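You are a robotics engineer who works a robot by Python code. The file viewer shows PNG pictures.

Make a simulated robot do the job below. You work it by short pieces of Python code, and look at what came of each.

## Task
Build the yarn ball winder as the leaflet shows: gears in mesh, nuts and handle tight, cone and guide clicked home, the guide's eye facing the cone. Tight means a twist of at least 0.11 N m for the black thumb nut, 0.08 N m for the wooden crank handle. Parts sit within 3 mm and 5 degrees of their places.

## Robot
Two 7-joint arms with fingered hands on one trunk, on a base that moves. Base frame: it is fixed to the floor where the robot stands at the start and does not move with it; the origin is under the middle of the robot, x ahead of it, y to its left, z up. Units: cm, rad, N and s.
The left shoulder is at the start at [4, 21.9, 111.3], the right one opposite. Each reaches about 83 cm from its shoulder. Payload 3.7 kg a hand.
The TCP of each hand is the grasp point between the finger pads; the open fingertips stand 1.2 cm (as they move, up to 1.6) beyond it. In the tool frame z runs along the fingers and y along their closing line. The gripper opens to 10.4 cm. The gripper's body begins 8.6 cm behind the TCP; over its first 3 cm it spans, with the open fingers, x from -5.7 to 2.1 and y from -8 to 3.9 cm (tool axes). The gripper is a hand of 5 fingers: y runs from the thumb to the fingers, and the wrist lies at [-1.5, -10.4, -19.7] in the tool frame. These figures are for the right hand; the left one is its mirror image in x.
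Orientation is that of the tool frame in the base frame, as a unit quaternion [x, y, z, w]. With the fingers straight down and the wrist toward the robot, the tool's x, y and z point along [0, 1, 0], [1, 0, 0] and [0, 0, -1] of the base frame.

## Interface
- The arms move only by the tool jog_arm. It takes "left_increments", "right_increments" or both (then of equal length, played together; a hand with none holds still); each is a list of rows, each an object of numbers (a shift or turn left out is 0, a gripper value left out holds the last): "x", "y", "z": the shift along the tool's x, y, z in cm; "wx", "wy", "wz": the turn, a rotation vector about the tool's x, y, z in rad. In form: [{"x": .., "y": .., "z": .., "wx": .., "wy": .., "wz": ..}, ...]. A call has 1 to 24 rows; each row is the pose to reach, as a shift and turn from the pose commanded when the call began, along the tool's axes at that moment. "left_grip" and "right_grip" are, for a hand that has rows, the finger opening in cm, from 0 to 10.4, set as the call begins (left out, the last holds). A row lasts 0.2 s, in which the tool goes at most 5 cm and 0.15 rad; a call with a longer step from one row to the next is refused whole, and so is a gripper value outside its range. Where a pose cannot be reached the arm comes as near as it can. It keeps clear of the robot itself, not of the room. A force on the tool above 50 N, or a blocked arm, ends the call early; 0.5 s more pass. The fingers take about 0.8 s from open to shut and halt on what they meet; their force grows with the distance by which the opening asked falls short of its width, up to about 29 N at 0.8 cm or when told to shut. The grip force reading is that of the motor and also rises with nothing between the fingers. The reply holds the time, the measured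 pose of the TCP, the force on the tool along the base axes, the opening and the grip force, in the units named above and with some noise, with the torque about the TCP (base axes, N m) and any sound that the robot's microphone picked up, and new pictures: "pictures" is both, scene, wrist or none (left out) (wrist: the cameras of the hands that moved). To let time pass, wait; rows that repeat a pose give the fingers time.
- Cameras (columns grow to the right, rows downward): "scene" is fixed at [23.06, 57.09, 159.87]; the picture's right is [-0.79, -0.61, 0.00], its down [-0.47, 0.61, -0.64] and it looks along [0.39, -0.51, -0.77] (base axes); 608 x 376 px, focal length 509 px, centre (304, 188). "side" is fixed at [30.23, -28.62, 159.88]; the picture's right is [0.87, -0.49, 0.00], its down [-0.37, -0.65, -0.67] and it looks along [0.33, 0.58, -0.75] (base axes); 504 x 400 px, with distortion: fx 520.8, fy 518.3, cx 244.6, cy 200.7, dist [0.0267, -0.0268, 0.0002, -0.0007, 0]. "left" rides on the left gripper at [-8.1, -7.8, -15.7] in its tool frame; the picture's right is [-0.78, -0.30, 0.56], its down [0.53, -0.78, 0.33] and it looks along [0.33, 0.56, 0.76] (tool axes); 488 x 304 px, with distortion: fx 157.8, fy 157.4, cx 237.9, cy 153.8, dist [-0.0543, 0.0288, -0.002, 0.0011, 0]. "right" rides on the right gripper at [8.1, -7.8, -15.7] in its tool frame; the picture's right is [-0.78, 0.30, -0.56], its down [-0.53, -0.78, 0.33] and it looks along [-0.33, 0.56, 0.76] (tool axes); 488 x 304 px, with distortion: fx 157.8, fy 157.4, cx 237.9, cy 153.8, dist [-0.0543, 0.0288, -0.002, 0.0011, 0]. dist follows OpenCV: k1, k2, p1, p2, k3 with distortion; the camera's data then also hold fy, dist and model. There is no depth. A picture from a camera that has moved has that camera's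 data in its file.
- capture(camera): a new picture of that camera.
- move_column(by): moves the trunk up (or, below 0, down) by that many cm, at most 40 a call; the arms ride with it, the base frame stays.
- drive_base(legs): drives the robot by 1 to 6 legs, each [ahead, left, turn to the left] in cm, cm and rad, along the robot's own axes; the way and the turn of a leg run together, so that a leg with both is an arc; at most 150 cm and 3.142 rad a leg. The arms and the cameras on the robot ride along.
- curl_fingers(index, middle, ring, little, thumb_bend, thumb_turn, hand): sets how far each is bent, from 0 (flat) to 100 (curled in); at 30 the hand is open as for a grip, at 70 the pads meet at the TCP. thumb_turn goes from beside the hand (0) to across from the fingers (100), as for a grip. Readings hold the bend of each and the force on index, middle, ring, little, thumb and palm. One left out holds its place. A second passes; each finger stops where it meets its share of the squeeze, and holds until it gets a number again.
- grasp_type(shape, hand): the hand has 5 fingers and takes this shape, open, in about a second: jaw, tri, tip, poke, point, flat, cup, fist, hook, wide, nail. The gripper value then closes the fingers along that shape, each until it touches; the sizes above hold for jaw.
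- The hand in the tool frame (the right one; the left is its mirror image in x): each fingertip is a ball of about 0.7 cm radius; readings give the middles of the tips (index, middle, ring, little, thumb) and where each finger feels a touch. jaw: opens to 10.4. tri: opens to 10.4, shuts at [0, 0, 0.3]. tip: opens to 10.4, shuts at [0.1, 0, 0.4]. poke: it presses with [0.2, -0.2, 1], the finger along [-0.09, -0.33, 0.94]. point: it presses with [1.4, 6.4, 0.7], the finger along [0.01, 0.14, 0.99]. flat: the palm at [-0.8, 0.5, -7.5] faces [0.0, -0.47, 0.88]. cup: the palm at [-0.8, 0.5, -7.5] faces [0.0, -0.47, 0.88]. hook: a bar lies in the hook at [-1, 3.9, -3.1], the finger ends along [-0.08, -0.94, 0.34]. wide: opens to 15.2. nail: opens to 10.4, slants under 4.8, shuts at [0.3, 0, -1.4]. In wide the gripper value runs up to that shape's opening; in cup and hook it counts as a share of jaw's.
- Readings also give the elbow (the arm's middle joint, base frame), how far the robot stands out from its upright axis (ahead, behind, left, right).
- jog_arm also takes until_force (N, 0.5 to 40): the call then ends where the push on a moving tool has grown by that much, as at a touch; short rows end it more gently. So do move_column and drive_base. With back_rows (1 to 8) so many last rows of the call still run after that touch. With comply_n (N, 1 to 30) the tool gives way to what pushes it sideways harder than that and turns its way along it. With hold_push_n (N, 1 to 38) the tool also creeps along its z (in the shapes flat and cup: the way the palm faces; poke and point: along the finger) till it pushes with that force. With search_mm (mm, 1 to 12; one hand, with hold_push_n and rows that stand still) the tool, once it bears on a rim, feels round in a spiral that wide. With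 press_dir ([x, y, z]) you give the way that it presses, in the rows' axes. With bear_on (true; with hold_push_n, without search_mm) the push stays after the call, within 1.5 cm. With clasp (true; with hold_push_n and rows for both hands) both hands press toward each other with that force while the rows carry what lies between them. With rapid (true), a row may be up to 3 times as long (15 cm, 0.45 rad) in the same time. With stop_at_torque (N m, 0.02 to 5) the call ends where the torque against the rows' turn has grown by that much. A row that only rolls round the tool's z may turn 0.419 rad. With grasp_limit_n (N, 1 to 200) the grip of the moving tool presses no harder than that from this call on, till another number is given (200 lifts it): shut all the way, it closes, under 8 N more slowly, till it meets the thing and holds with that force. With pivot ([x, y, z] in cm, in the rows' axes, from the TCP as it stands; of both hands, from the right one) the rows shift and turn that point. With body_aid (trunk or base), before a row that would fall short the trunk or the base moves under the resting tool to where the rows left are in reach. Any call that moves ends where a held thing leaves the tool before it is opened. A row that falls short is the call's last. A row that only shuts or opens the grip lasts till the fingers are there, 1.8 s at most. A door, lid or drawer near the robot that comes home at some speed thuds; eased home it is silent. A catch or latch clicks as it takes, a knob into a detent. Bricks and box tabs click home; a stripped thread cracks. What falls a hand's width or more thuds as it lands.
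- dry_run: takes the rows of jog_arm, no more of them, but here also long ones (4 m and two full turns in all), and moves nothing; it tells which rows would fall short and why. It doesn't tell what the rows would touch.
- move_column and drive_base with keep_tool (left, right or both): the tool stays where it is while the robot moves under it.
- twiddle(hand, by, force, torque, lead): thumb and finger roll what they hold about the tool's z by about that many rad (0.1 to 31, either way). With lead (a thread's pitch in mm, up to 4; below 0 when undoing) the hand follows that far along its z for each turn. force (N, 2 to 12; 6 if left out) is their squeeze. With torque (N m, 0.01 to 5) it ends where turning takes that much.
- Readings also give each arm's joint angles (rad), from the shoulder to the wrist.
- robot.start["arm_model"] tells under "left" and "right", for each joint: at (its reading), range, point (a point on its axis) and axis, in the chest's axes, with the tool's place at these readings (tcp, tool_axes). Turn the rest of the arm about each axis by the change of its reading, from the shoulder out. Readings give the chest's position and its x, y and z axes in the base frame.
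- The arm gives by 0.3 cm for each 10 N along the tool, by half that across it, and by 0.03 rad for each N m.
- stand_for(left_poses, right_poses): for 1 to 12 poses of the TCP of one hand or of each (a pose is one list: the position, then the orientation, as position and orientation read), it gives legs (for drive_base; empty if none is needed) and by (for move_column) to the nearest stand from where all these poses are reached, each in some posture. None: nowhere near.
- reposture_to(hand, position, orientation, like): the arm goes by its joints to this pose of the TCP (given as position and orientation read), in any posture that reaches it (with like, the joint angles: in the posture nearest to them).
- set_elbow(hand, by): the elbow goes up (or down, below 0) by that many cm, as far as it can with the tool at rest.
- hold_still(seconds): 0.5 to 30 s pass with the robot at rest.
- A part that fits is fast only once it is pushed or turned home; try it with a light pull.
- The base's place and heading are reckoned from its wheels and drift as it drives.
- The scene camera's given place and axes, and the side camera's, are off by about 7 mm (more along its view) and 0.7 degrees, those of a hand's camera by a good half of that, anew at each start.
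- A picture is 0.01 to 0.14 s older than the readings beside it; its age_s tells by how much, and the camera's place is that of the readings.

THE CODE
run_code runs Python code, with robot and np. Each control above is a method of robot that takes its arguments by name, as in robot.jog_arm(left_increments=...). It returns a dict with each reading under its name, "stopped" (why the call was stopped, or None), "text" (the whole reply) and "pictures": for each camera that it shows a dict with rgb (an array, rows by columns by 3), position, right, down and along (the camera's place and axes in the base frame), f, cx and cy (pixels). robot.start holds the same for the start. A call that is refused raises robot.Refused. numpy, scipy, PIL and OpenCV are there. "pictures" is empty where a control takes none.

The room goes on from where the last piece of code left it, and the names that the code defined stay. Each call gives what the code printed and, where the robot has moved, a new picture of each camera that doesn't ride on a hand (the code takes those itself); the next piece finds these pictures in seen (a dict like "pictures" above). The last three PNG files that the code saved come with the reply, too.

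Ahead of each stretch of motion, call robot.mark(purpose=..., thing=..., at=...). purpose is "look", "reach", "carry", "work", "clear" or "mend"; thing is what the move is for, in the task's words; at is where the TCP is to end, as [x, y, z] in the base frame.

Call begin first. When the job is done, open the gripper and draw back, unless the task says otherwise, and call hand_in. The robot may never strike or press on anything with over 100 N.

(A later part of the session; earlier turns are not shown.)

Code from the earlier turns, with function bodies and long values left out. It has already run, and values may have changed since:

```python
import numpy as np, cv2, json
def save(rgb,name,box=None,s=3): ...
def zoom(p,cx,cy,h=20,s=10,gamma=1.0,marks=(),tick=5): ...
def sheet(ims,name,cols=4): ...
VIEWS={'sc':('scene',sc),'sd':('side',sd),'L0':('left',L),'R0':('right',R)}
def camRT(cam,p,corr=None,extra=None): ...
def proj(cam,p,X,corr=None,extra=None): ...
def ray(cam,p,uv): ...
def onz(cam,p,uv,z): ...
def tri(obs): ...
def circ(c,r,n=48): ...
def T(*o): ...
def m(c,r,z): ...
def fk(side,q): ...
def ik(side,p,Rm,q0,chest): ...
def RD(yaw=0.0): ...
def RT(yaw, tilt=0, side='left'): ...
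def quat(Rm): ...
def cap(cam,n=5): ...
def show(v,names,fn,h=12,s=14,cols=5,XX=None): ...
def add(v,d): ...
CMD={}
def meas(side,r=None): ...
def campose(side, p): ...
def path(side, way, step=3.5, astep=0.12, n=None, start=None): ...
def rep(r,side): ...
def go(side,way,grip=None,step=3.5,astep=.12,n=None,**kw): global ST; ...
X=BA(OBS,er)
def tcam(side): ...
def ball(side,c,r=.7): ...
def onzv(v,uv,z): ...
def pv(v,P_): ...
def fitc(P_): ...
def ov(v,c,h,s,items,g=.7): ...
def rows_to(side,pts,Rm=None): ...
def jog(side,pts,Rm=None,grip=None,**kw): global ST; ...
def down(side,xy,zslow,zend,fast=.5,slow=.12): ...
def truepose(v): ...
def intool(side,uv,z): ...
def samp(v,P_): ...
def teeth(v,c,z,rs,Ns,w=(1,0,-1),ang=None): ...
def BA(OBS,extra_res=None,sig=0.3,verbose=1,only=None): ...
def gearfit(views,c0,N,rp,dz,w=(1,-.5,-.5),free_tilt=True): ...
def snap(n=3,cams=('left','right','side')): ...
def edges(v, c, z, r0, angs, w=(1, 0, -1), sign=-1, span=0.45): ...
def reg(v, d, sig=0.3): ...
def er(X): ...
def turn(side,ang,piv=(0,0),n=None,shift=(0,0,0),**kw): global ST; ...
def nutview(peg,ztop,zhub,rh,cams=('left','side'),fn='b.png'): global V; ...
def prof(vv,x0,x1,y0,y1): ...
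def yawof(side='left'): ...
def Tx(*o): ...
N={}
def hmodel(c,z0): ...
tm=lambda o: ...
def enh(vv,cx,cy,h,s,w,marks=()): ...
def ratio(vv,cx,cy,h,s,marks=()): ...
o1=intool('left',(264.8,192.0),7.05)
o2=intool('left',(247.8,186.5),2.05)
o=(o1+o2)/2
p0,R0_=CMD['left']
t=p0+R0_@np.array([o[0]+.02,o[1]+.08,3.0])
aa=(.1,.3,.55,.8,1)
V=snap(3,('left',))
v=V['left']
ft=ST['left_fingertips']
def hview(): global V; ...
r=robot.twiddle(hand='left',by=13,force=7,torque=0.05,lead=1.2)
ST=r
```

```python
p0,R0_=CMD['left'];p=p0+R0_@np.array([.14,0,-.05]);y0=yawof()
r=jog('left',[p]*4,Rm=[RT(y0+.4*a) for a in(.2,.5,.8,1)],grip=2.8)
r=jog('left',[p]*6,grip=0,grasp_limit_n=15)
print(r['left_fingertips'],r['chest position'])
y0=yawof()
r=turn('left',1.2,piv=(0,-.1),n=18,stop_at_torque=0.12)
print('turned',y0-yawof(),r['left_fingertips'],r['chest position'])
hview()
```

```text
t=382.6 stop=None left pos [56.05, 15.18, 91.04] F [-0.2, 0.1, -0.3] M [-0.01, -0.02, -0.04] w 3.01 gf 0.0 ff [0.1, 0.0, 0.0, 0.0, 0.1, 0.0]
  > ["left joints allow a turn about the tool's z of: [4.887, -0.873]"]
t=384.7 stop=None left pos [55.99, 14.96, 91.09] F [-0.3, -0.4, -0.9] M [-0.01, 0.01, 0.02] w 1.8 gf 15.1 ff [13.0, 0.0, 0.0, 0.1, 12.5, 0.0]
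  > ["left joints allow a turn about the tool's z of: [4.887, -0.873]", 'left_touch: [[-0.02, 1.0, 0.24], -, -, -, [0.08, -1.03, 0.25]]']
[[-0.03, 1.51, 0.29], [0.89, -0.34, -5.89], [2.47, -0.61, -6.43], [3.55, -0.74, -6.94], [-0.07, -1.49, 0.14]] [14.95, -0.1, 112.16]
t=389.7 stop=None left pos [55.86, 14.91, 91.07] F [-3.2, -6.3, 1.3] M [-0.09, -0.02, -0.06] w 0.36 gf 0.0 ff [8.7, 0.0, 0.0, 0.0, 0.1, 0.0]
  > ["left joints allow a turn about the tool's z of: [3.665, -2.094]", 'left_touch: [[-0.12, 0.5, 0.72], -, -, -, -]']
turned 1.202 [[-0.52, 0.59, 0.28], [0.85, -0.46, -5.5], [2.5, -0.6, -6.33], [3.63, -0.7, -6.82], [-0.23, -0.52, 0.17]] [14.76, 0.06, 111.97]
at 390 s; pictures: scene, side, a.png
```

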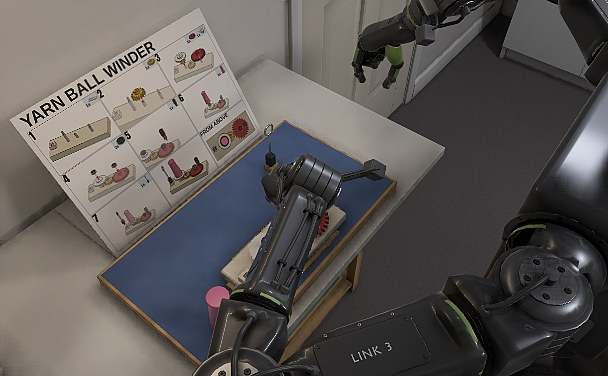

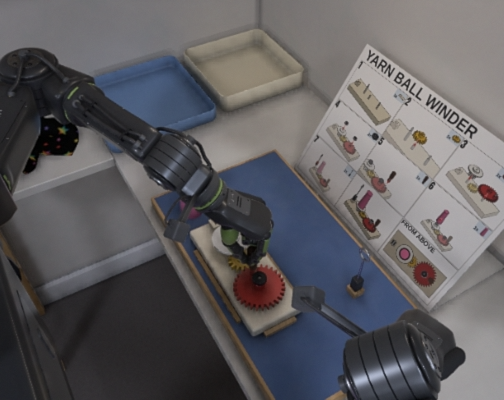

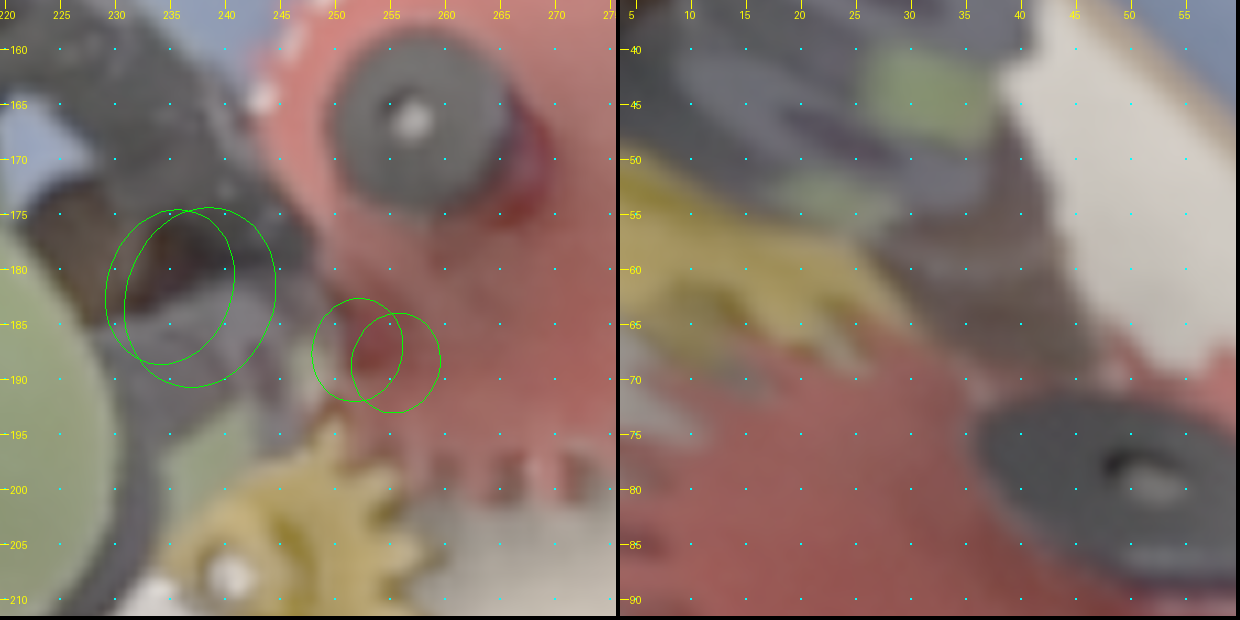

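```python
p=CMD['left'][0].copy();h=[56.8,15.05,95.3]
robot.mark(purpose='mend',thing='wooden crank handle',at=h)
y0=yawof()
pts=[p,p+[0,0,.1],p+[0,0,.8],p+[0.05,0,2],p+[.2,0,3.2],p+[.45,.05,3.9],np.array(h)-[.2,0,.1],h]
r=jog('left',pts,Rm=[RT(a) for a in(y0,y0,y0,y0+.05,y0+.19,y0+.33,y0+.47,y0+.6)],grip=3.2)
r=robot.grasp_type(shape='tri',hand='left');ST=r;rep(r,'left');print(r['left_fingertips'])
V=snap(4,('left','side','right'));v=V['left'];print(V)
save(VIEWS[v][1]['rgb'],'a.png',None,3)
c=np.array([57.1,15.05,87.1])
sheet([zoom(VIEWS[v][1],262,184,28,11,.45),ov(V['side'],c+[0,0,2],20,16,hmodel(c,87.1),.45),ov(V['right'],c+[0,0,2],40,8,hmodel(c,87.1),.45)],'b.png',2)
```

```text
t=392.9 stop=None left pos [57.01, 15.02, 95.21] F [0.2, 0.4, -0.1] M [0.02, 0.01, 0.0] w 3.36 gf 0.2 ff [0.0, 0.0, 0.1, 0.1, 0.1, 0.1]
  > ["left joints allow a turn about the tool's z of: [4.189, -2.094]"]
t=393.8 stop=None left pos [57.04, 15.04, 95.18] F [-0.5, -0.1, 0.1] M [0.0, 0.04, -0.02] w 9.57 gf 0.1 ff [0.0, 0.0, 0.1, 0.0, 0.0, 0.0]
[[-0.84, 5.79, 0.2], [0.93, 5.47, 0.42], [2.54, -0.8, -5.6], [3.48, -0.74, -6.22], [-0.08, -5.87, 0.21]]
{'left': 'le113', 'side': 'si114', 'right': 'ri115'}
at 398 s; pictures: scene, side, a.png, b.png
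```

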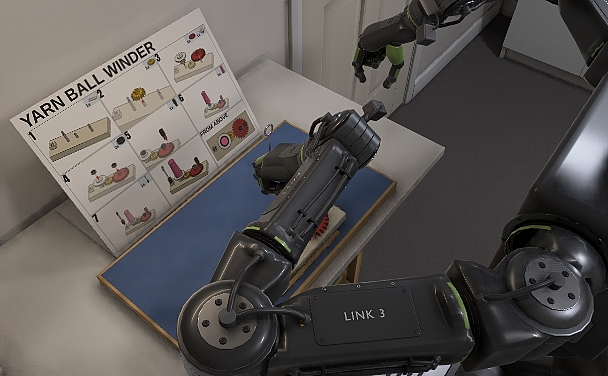

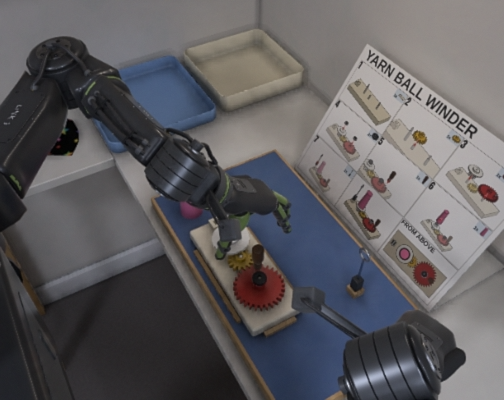

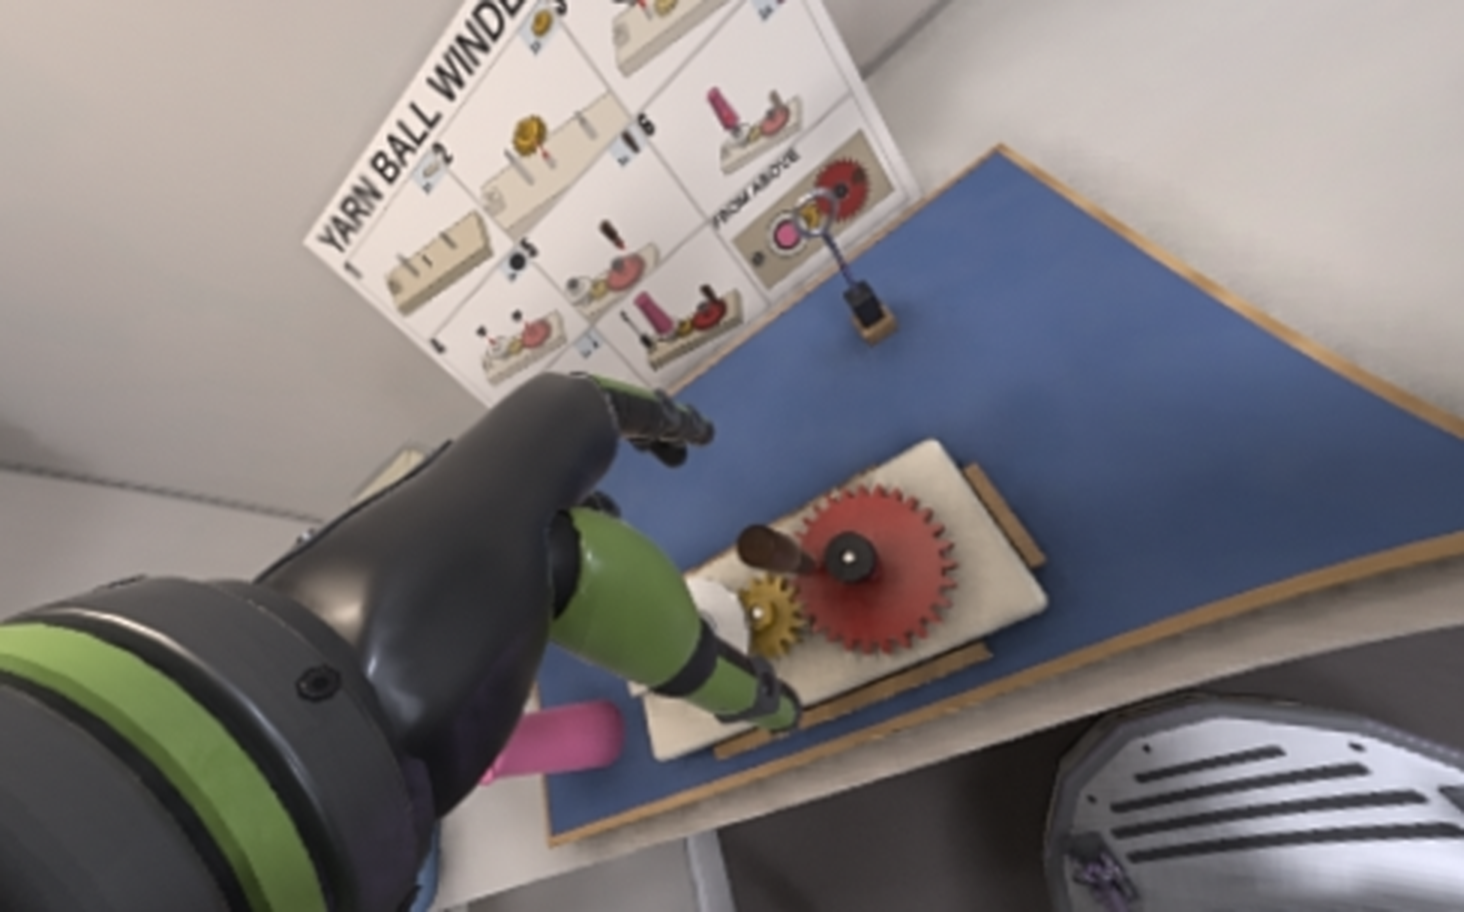

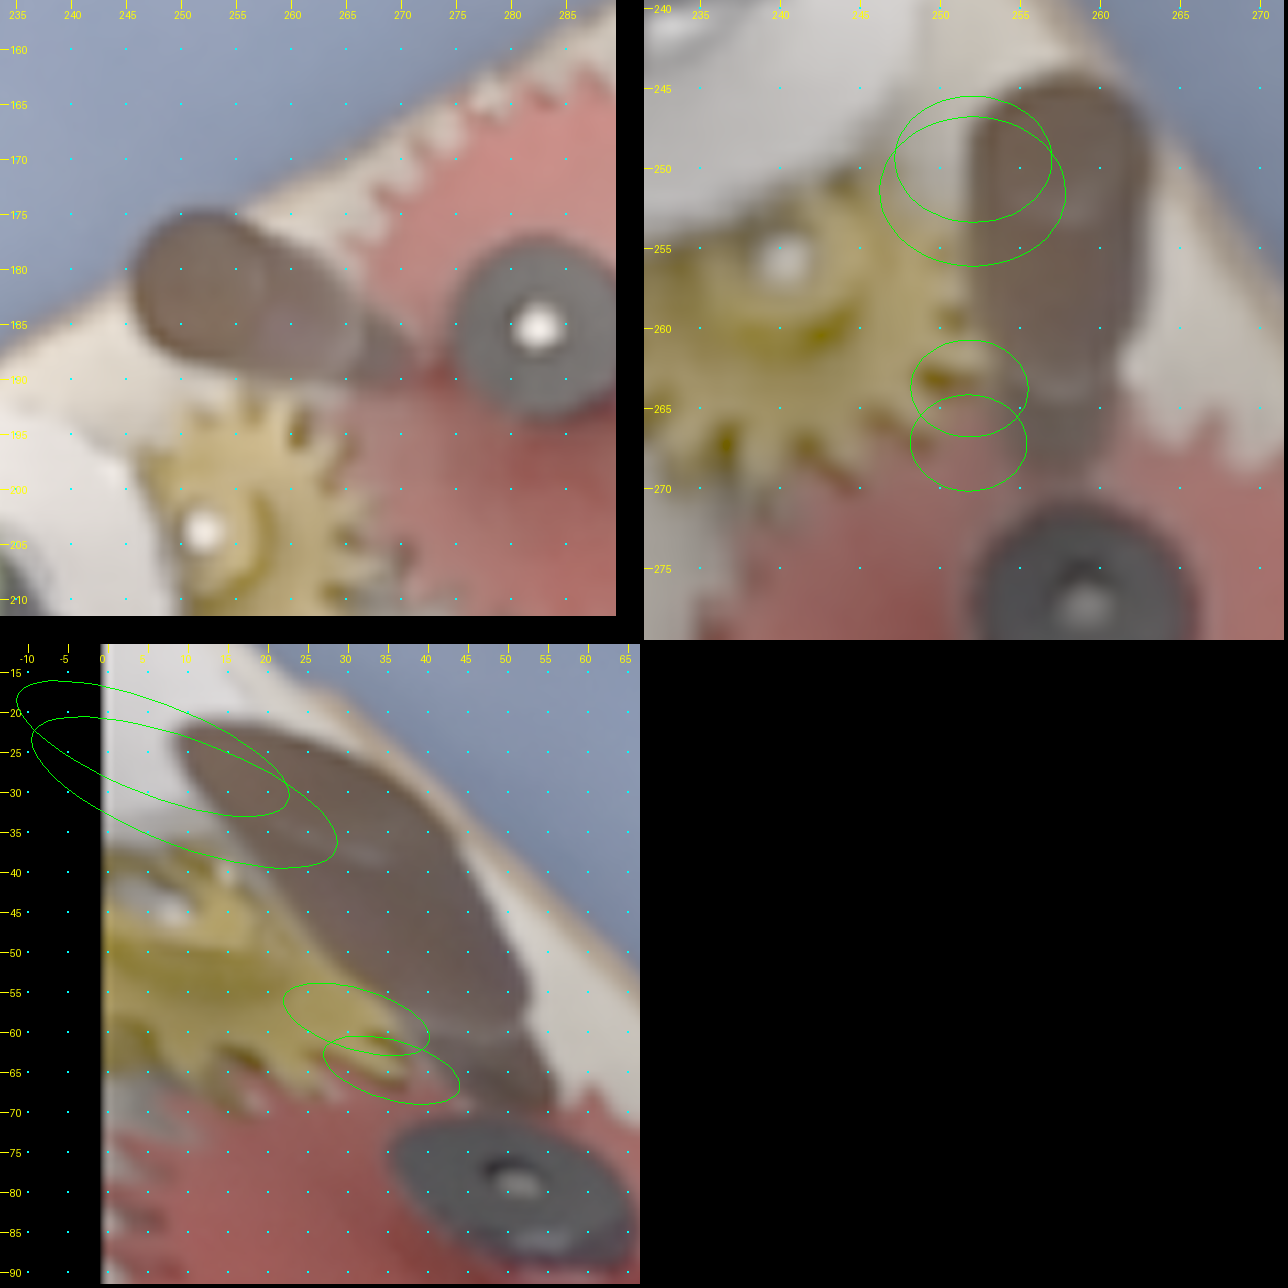

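```python
o1=intool('left',(267.8,186.8),8.15);o2=intool('left',(251.0,181.0),3.1);print(o1,o2)
o=(o1+o2)/2
p0,R0_=CMD['left'];t=p0+R0_@np.array([o[0]-.05,o[1]+.08,4.15]);print(t,yawof())
robot.mark(purpose='reach',thing='wooden crank handle',at=t.round(2).tolist())
aa=(.05,.15,.3,.5,.7,.87,1)
r=jog('left',[p0+(t-p0)*np.array([min(1,3*a),min(1,3*a),a]) for a in aa],grip=3.6)
print(r['left_fingertips'])
V=snap(3,('left','right'));v=V['left'];ft=ST['left_fingertips']
sheet([zoom(VIEWS[v][1],248,184,28,11,.45,[ball('left',ft[0]),ball('left',ft[1]),ball('left',ft[4])]+tm((.05,-.08))),zoom(VIEWS[V['right']][1],32,44,28,11,.45)],'a.png',2)
```

```text
[-0.46457551  0.69565492  8.15      ] [-0.22796813  0.76362055  3.1       ]
[57.61278197 14.66021789 91.15      ] 0.014
t=400.1 stop=None left pos [57.66, 14.82, 90.98] F [0.3, -0.5, 0.3] M [-0.01, 0.02, -0.06] w 3.62 gf 0.0 ff [0.0, 0.1, 0.1, 0.0, 0.0, 0.0]
  > ["left joints allow a turn about the tool's z of: [4.189, -1.571]"]
[[-0.99, 2.39, 0.31], [0.97, 2.51, 0.39], [2.45, -0.7, -5.5], [3.7, -0.81, -6.13], [0.01, -2.49, 0.2]]
at 400 s; pictures: scene, side, a.png
```

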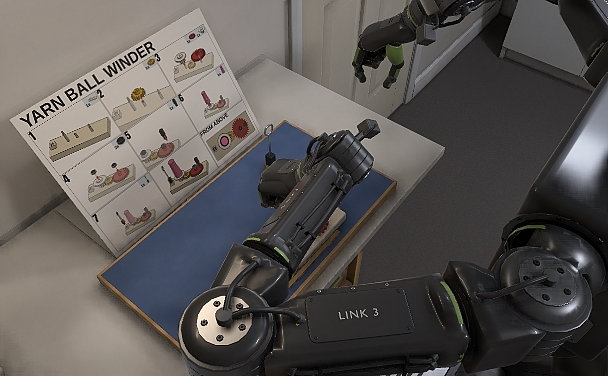

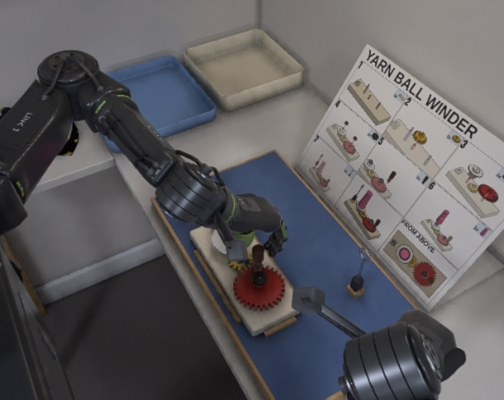

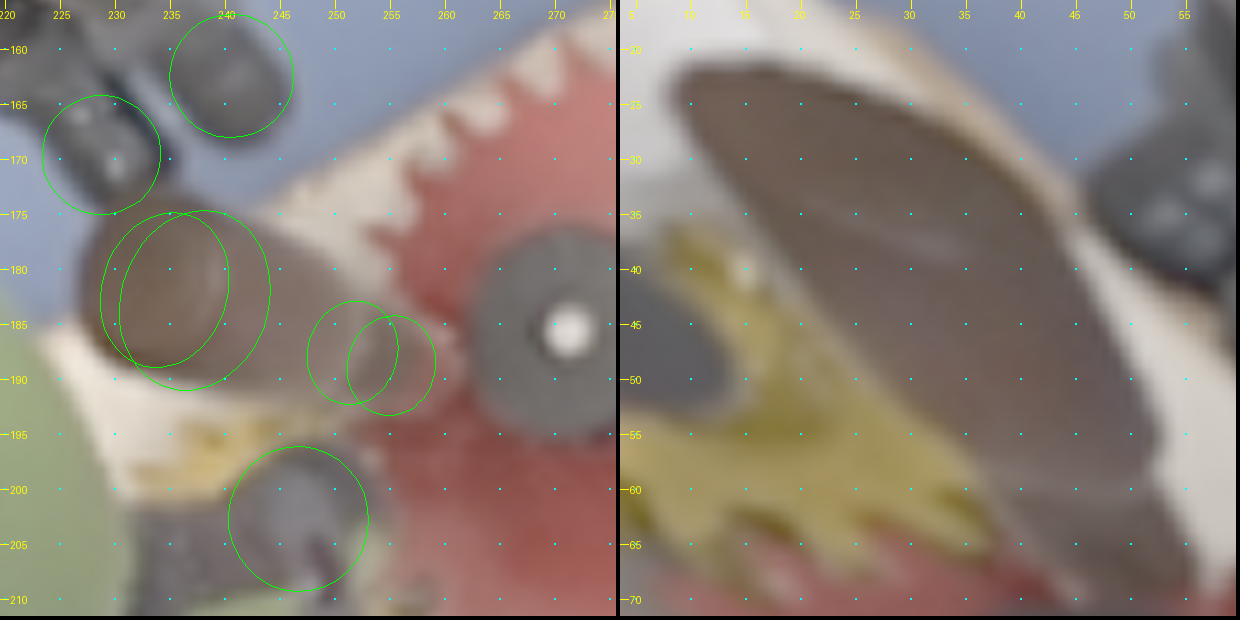

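```python
p0,R0_=CMD['left'];p=p0+R0_@np.array([.04,.05,0])
robot.mark(purpose='work',thing='wooden crank handle',at=p.round(2).tolist())
r=jog('left',[p]*6,grip=0,grasp_limit_n=14)
print(r['left_fingertips'])
ff=r['left_finger forces']
if min(ff[0],ff[1],ff[4])>2:
    y0=yawof()
    r=turn('left',0.84,piv=(0,-.05),n=14,stop_at_torque=0.12)
    print('turned',y0-yawof(),r['left_fingertips'],r['chest position'])
V=snap(3,('left','right'));v=V['left'];ft=ST['left_fingertips']
sheet([zoom(VIEWS[v][1],248,184,28,11,.45,[ball('left',ft[0]),ball('left',ft[1]),ball('left',ft[4])]),zoom(VIEWS[V['right']][1],32,44,28,11,.45)],'a.png',2)
```

```text
t=402.4 stop=None left pos [57.75, 14.73, 91.03] F [-0.2, -0.4, 1.0] M [0.03, 0.01, -0.01] w 1.15 gf 12.5 ff [4.0, 7.4, 0.1, 0.0, 11.0, 0.0]
  > ["left joints allow a turn about the tool's z of: [4.189, -1.571]", 'left_touch: [[-0.47, 0.7, 0.38], [0.76, 0.89, 0.4], -, -, [0.0, -1.02, 0.26]]']
[[-0.94, 1.05, 0.41], [0.89, 1.25, 0.36], [2.51, -0.61, -6.43], [3.58, -0.74, -7.03], [0.0, -1.51, 0.27]]
t=406.6 stop=stopped in row 11 (left hand): the torque grew by the amount asked; the commanded pose is now the measured one left pos [57.91, 14.67, 91.17] F [2.5, -3.4, -0.1] M [0.0, -0.05, 0.12] w 1.02 gf 13.7 ff [6.7, 13.2, 0.0, 0.1, 12.6, 0.0]
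  > ["left joints allow a turn about the tool's z of: [3.491, -2.269]", 'stopped in row 11 (left hand): the torque grew by the amount asked; the commanded pose is now the measured one', 'left_touch: [[-0.57, 0.9, 0.43], [0.64, 1.13, 0.47], -, -, [0.13, -0.92, 0.35]]']
turned 0.618 [[-0.9, 1.23, 0.41], [0.91, 1.43, 0.53], [2.47, -0.54, -6.48], [3.76, -0.58, -6.97], [-0.02, -1.47, 0.39]] [14.95, -0.07, 112.2]
at 407 s; pictures: scene, side, a.png
```

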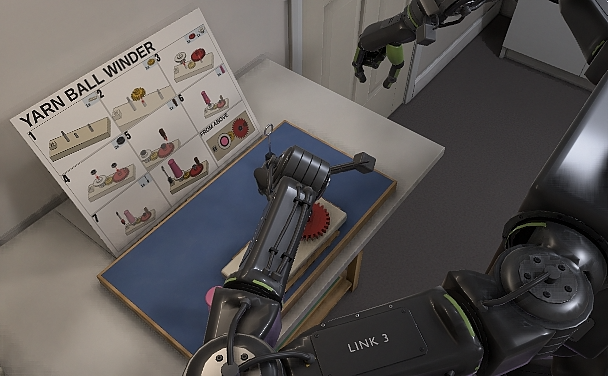

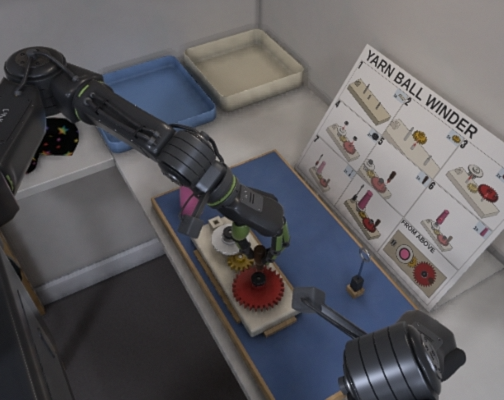

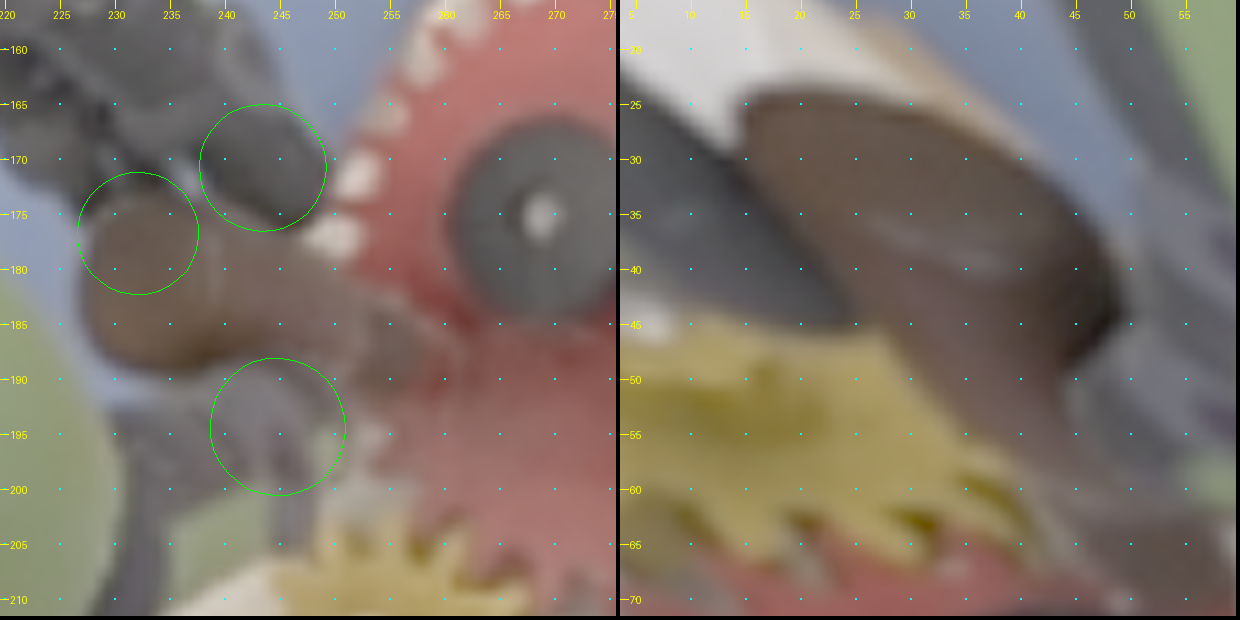

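```python
V=snap(4,('side','scene'))
print(ST['left_joint angles'])
p=CMD['left'][0].copy()
for yaw in(0,.35):
    rows,_=path('left',[(p+[0,0,4],None),([55.3,35.5,96],RT(yaw)),([55.3,35.5,90],None),([55.3,35.5,98.5],None),([56.7,22,98],None),([56.7,22,95],None),([56.7,22,101],None)],n=24)
    print(yaw,robot.dry_run(left_increments=rows)['text'])
    q=np.array(ST['left_joint angles'])
    for pp in[(55.3,35.5,90),(55.3,35.5,98.5),(56.7,22,95)]:
        q,e=ik('left',pp,RT(yaw),q,np.array(ST['chest position']));print(q.round(2),round(e,2))
sheet([zoom(VIEWS[V['side']][1],190,195,32,10,.8),zoom(VIEWS['si114'][1],190,195,32,10,.8)],'a.png',2)
```

```text
[1.588, 1.04, -1.639, 2.215, 1.134, -0.995, 0.705]
0 every row is in reach
left fingertips at the last pose, as now bent (base frame): [[57.8, 21.1, 100.5], [58.0, 22.9, 100.4], [56.1, 24.5, 107.4], [56.0, 25.7, 107.9], [55.2, 22.0, 100.7]]
[ 1.56  1.58 -1.66  2.24  1.06 -1.01  0.81] 0.0
[ 1.73  1.56 -1.5   2.22  1.3  -1.24  0.71] 0.0
[ 1.64  1.15 -1.55  2.34  1.05 -1.38  1.24] 0.0
0.35 every row is in reach
left fingertips at the last pose, as now bent (base frame): [[58.1, 21.6, 100.5], [57.6, 23.3, 100.4], [55.3, 24.2, 107.4], [54.8, 25.3, 107.9], [55.3, 21.6, 100.7]]
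[ 1.56  1.49 -1.66  2.3   0.89 -1.27  1.28] 0.0
[ 1.73  1.47 -1.51  2.28  1.14 -1.47  1.15] 0.0
[ 1.65  1.02 -1.56  2.34  1.01 -1.65  1.63] 0.0
at 407 s; pictures: scene, side, a.png
```

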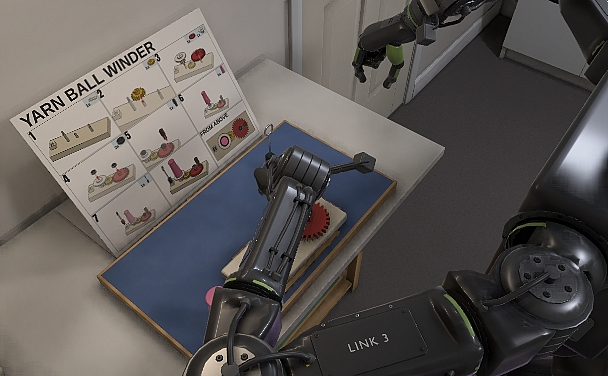

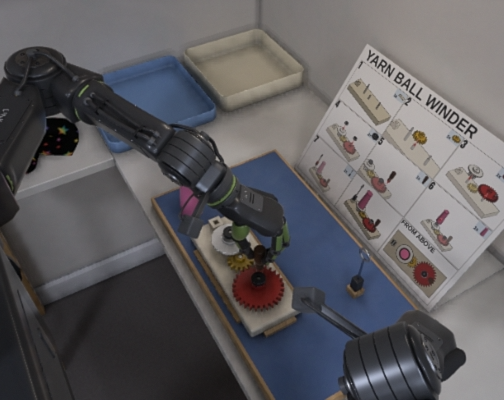

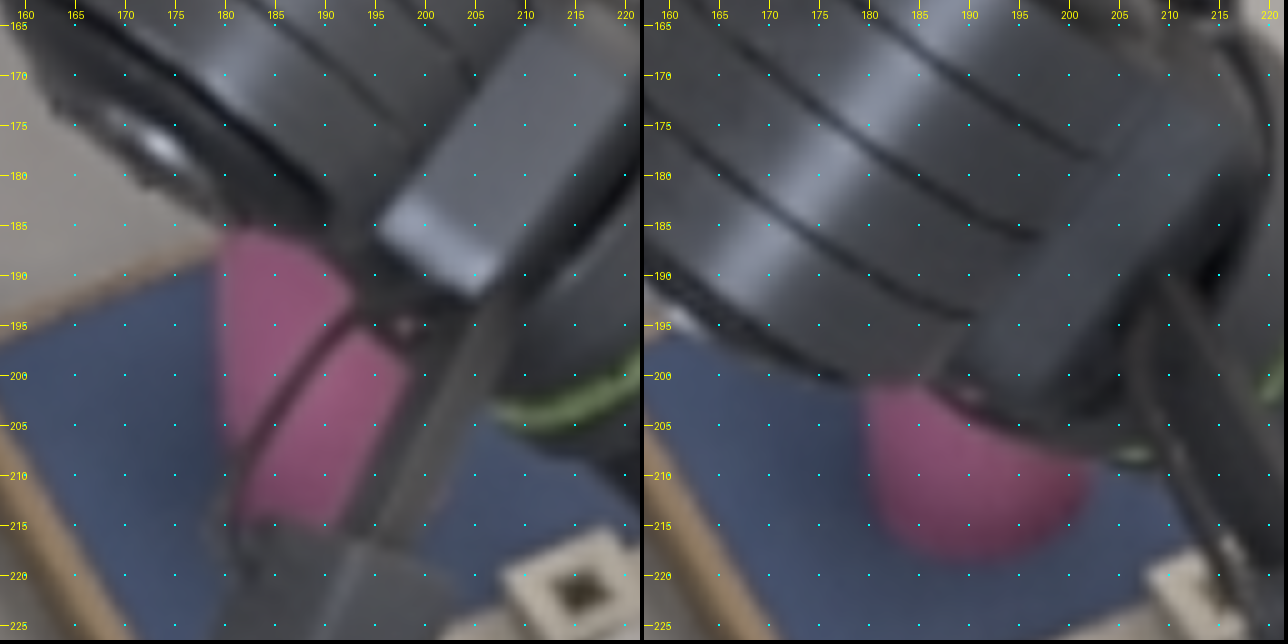

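```python
p=CMD['left'][0].copy()
robot.mark(purpose='clear',thing='wooden crank handle',at=(p+[0,0,3]).round(2).tolist())
r=jog('left',[p+[0,0,.0],p+[0,0,.03],p+[0,0,.15],p+[0,0,1.1],p+[0,0,2.9]],grip=3.8)
h=[N['cone'][0]-.25,N['cone'][1]+.1,95.0]
robot.mark(purpose='reach',thing='cone',at=h)
r=go('left',[(p+[-.3,2.5,5.2],RT(-.45)),([55.1,33.5,96.3],RT(0.05)),(h,RT(0.1))],grip=5.2,step=3.2)
print(r['left_joint angles'],r['chest position'],r['left_fingertips'])
V=snap(4,('left','side','scene','right'));v=V['left'];print(V)
save(VIEWS[v][1]['rgb'],'a.png',None,3)
sdv=VIEWS[V['side']][1];scv=VIEWS[V['scene']][1]
sheet([zoom(sdv,*c,h=16,s=12,gamma=g) for c,g in [((189,178),1),((217,224),1),((231,234),.6),((260,278),.7)]]+[zoom(scv,*c,h=16,s=12,gamma=g) for c,g in [((217,297),1),((248,276),1),((269,241),.6),((304,207),.7)]],'b.png')
zoom(VIEWS[v][1],262,188,32,14,.7).save('c.png')
```

```text
t=408.9 stop=None left pos [57.81, 14.72, 94.13] F [-0.1, -0.1, -0.6] M [0.03, -0.03, -0.02] w 3.75 gf 0.1 ff [0.0, 0.1, 0.0, 0.0, 0.0, 0.0]
  > ["left joints allow a turn about the tool's z of: [3.491, -2.269]"]
t=412.0 stop=None left pos [54.66, 35.46, 95.13] F [0.0, 0.4, -1.3] M [0.04, 0.01, 0.01] w 4.96 gf 0.1 ff [0.0, 0.0, 0.0, 0.0, 0.1, 0.0]
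  > ["left joints allow a turn about the tool's z of: [3.665, -2.094]"]
[1.628, 1.58, -1.517, 2.281, 1.166, -1.218, 0.867] [14.8, -0.04, 112.21] [[-0.85, 3.28, 0.36], [0.87, 3.35, 0.46], [2.4, -0.73, -5.57], [3.74, -0.79, -6.24], [-0.04, -3.4, 0.3]]
{'left': 'le122', 'side': 'si123', 'scene': 'sc124', 'right': 'ri125'}
at 412 s; pictures: scene, side, a.png, b.png, c.png
```

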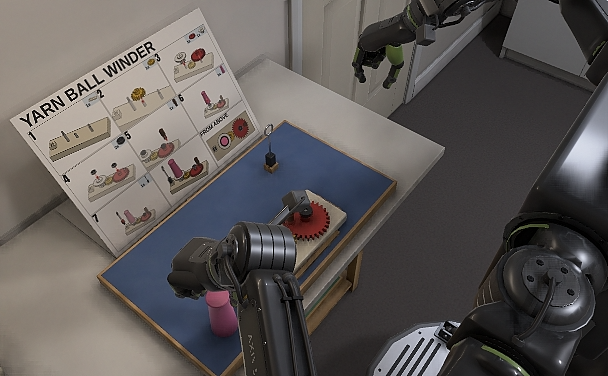

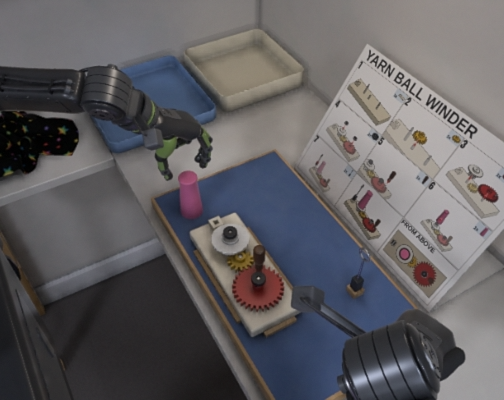

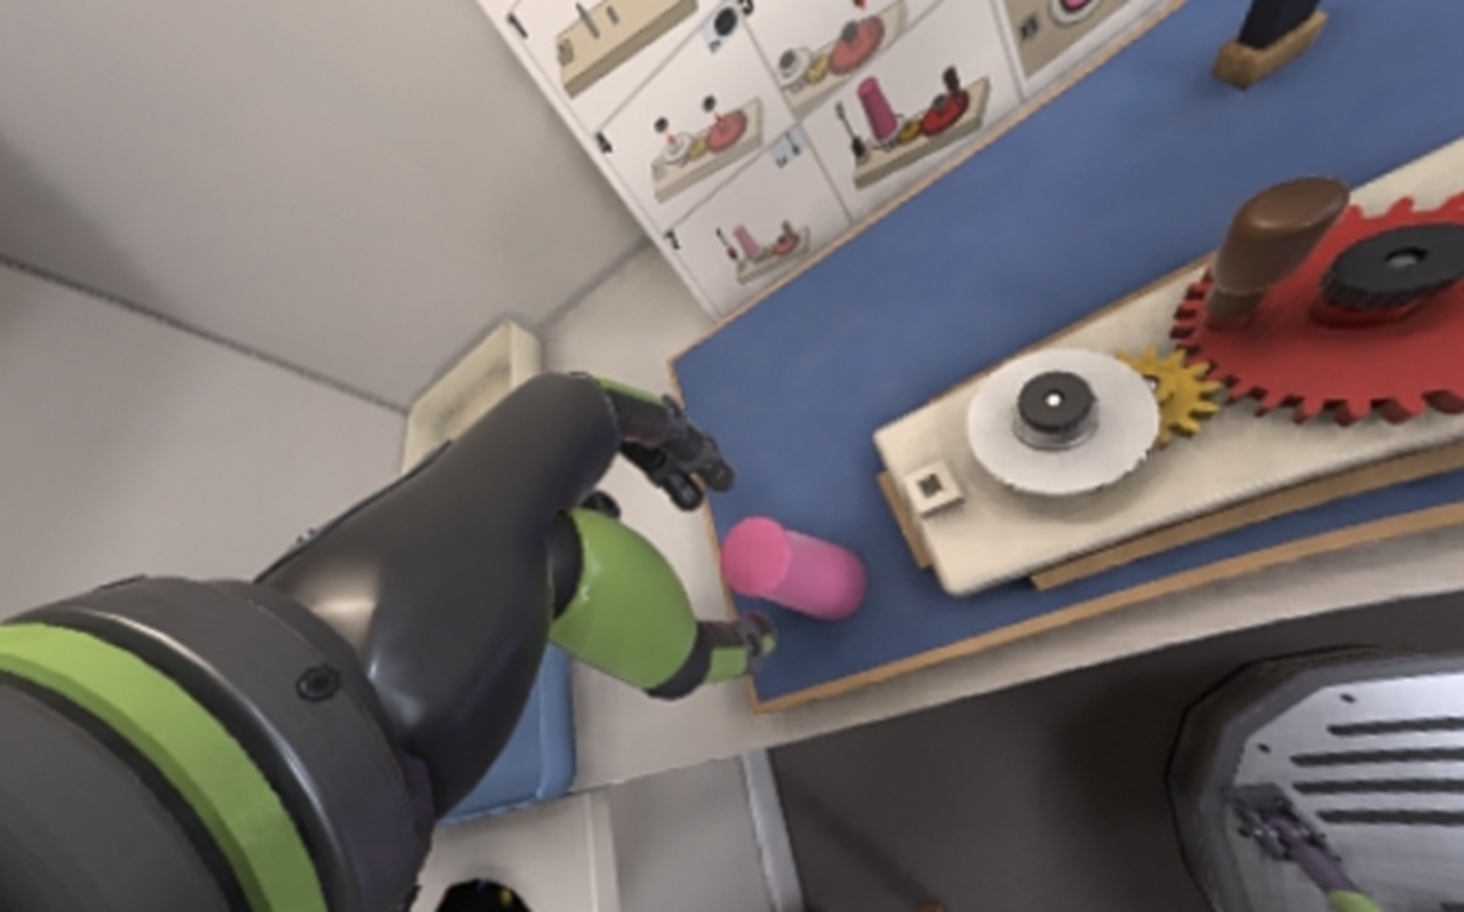

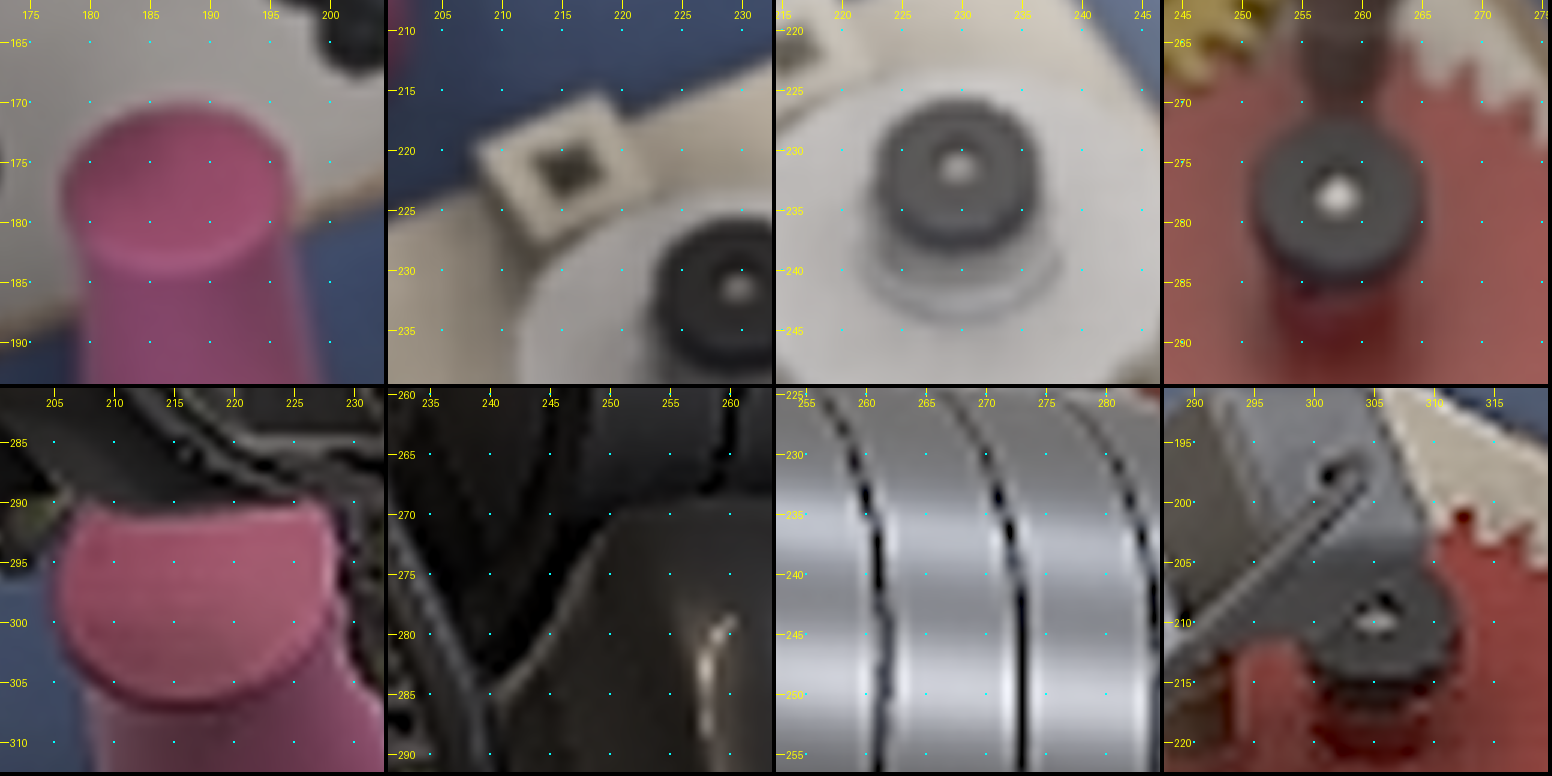

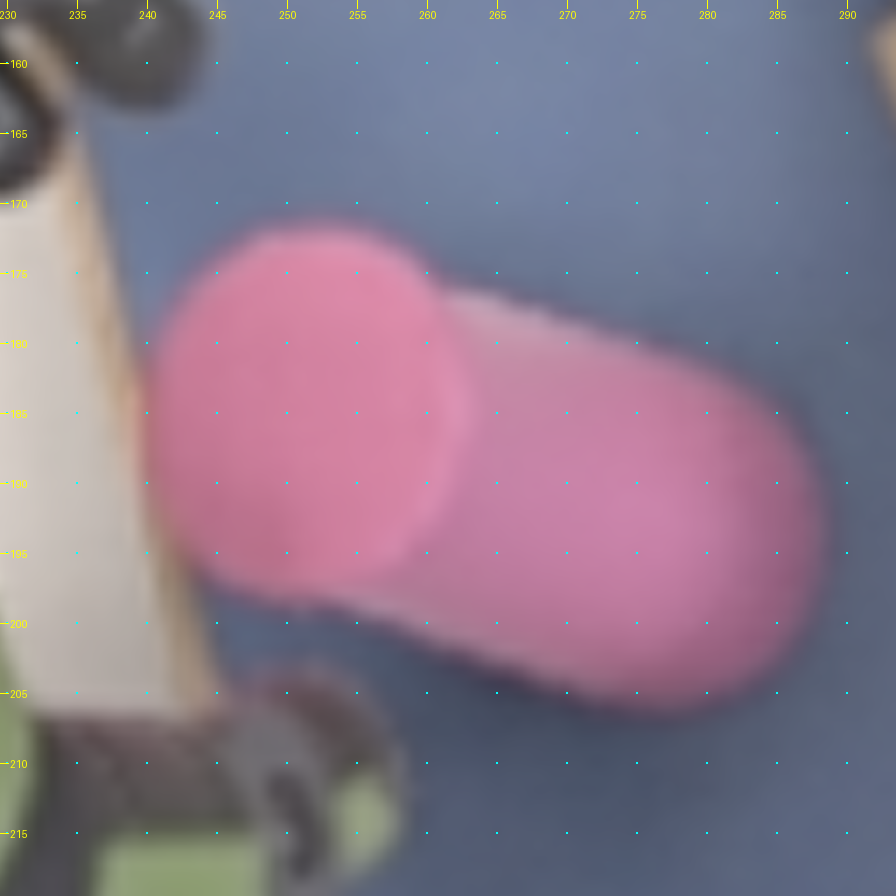

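```python
s_=V['side']
X['n1tip']=onzv(s_,(229.6,231.4),89.6);X['sockN']=onzv(s_,(215.5,221.6),86.14);X['n2tip']=Tx((s_,(257.95,277.8)),(V['scene'],(305.2,209.8)));X['coneN']=onzv(s_,(187.2,177.0),91.99)
print(X['n1tip'],X['sockN'],X['coneN'])
show(v,['n1tip','sockN','n2tip'],'b.png',h=10,s=16)
p,Rm=reg(v,{'coneN':(251.4,185.0),'n1tip':(351.0,132.9),'sockN':(310.0,161.7)})
o=Rm.T@(X['coneN']-p);print(o,intool('left',(251.4,185.0),o[2]))
p0,R0_=CMD['left'];t=p0+R0_@np.array([o[0]-.0,o[1]+.03,o[2]+1.9]);print(t)
robot.mark(purpose='reach',thing='cone',at=t.round(2).tolist())
aa=(.1,.28,.5,.72,.9,1)
r=jog('left',[p0+(t-p0)*np.array([min(1,3*a),min(1,3*a),a]) for a in aa])
V=snap(3,('left','side'));v=V['left'];ft=ST['left_fingertips']
cm=lambda o,zt=-1.9:[proj('left',tcam('left'),circ([o[0],o[1],z],rr)) for z,rr in((zt,1.7),(zt+9.25,2.1))]
sheet([zoom(VIEWS[v][1],246,184,36,10,.6,[ball('left',ft[0]),ball('left',ft[1]),ball('left',ft[4])]+cm((0,-.03))),zoom(VIEWS[V['side']][1],188,190,32,11,.6)],'a.png',2)
```

```text
tri [56.56 12.08 88.18] [[0.2, -0.1], [0.2, 0.1]]
[56.65282821 21.98941417 89.6       ] [56.75714242 27.79765857 86.14      ] [55.1662984  35.48479957 91.99      ]
res [-0.1 -0.   0.1 -0.1 -0.2  0.1] ex [-0.154 -0.074 -0.094  0.001 -0.001  0.   ]
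true [54.87 35.43 95.26] cmd [54.92 35.53 95.  ] [0.3 0.3 0.6]
[0.01195108 0.31553639 3.26519032] [-0.0001811   0.30642416  3.26519032]
[55.26110936 35.57752992 89.83480968]
t=413.4 stop=None left pos [55.21, 35.63, 89.79] F [-0.3, 0.0, 1.0] M [0.03, -0.01, 0.04] w 4.96 gf 0.0 ff [0.0, 0.0, 0.0, 0.1, 0.0, 0.0]
  > ["left joints allow a turn about the tool's z of: [3.665, -2.094]"]
at 413 s; pictures: scene, side, b.png, a.png
```

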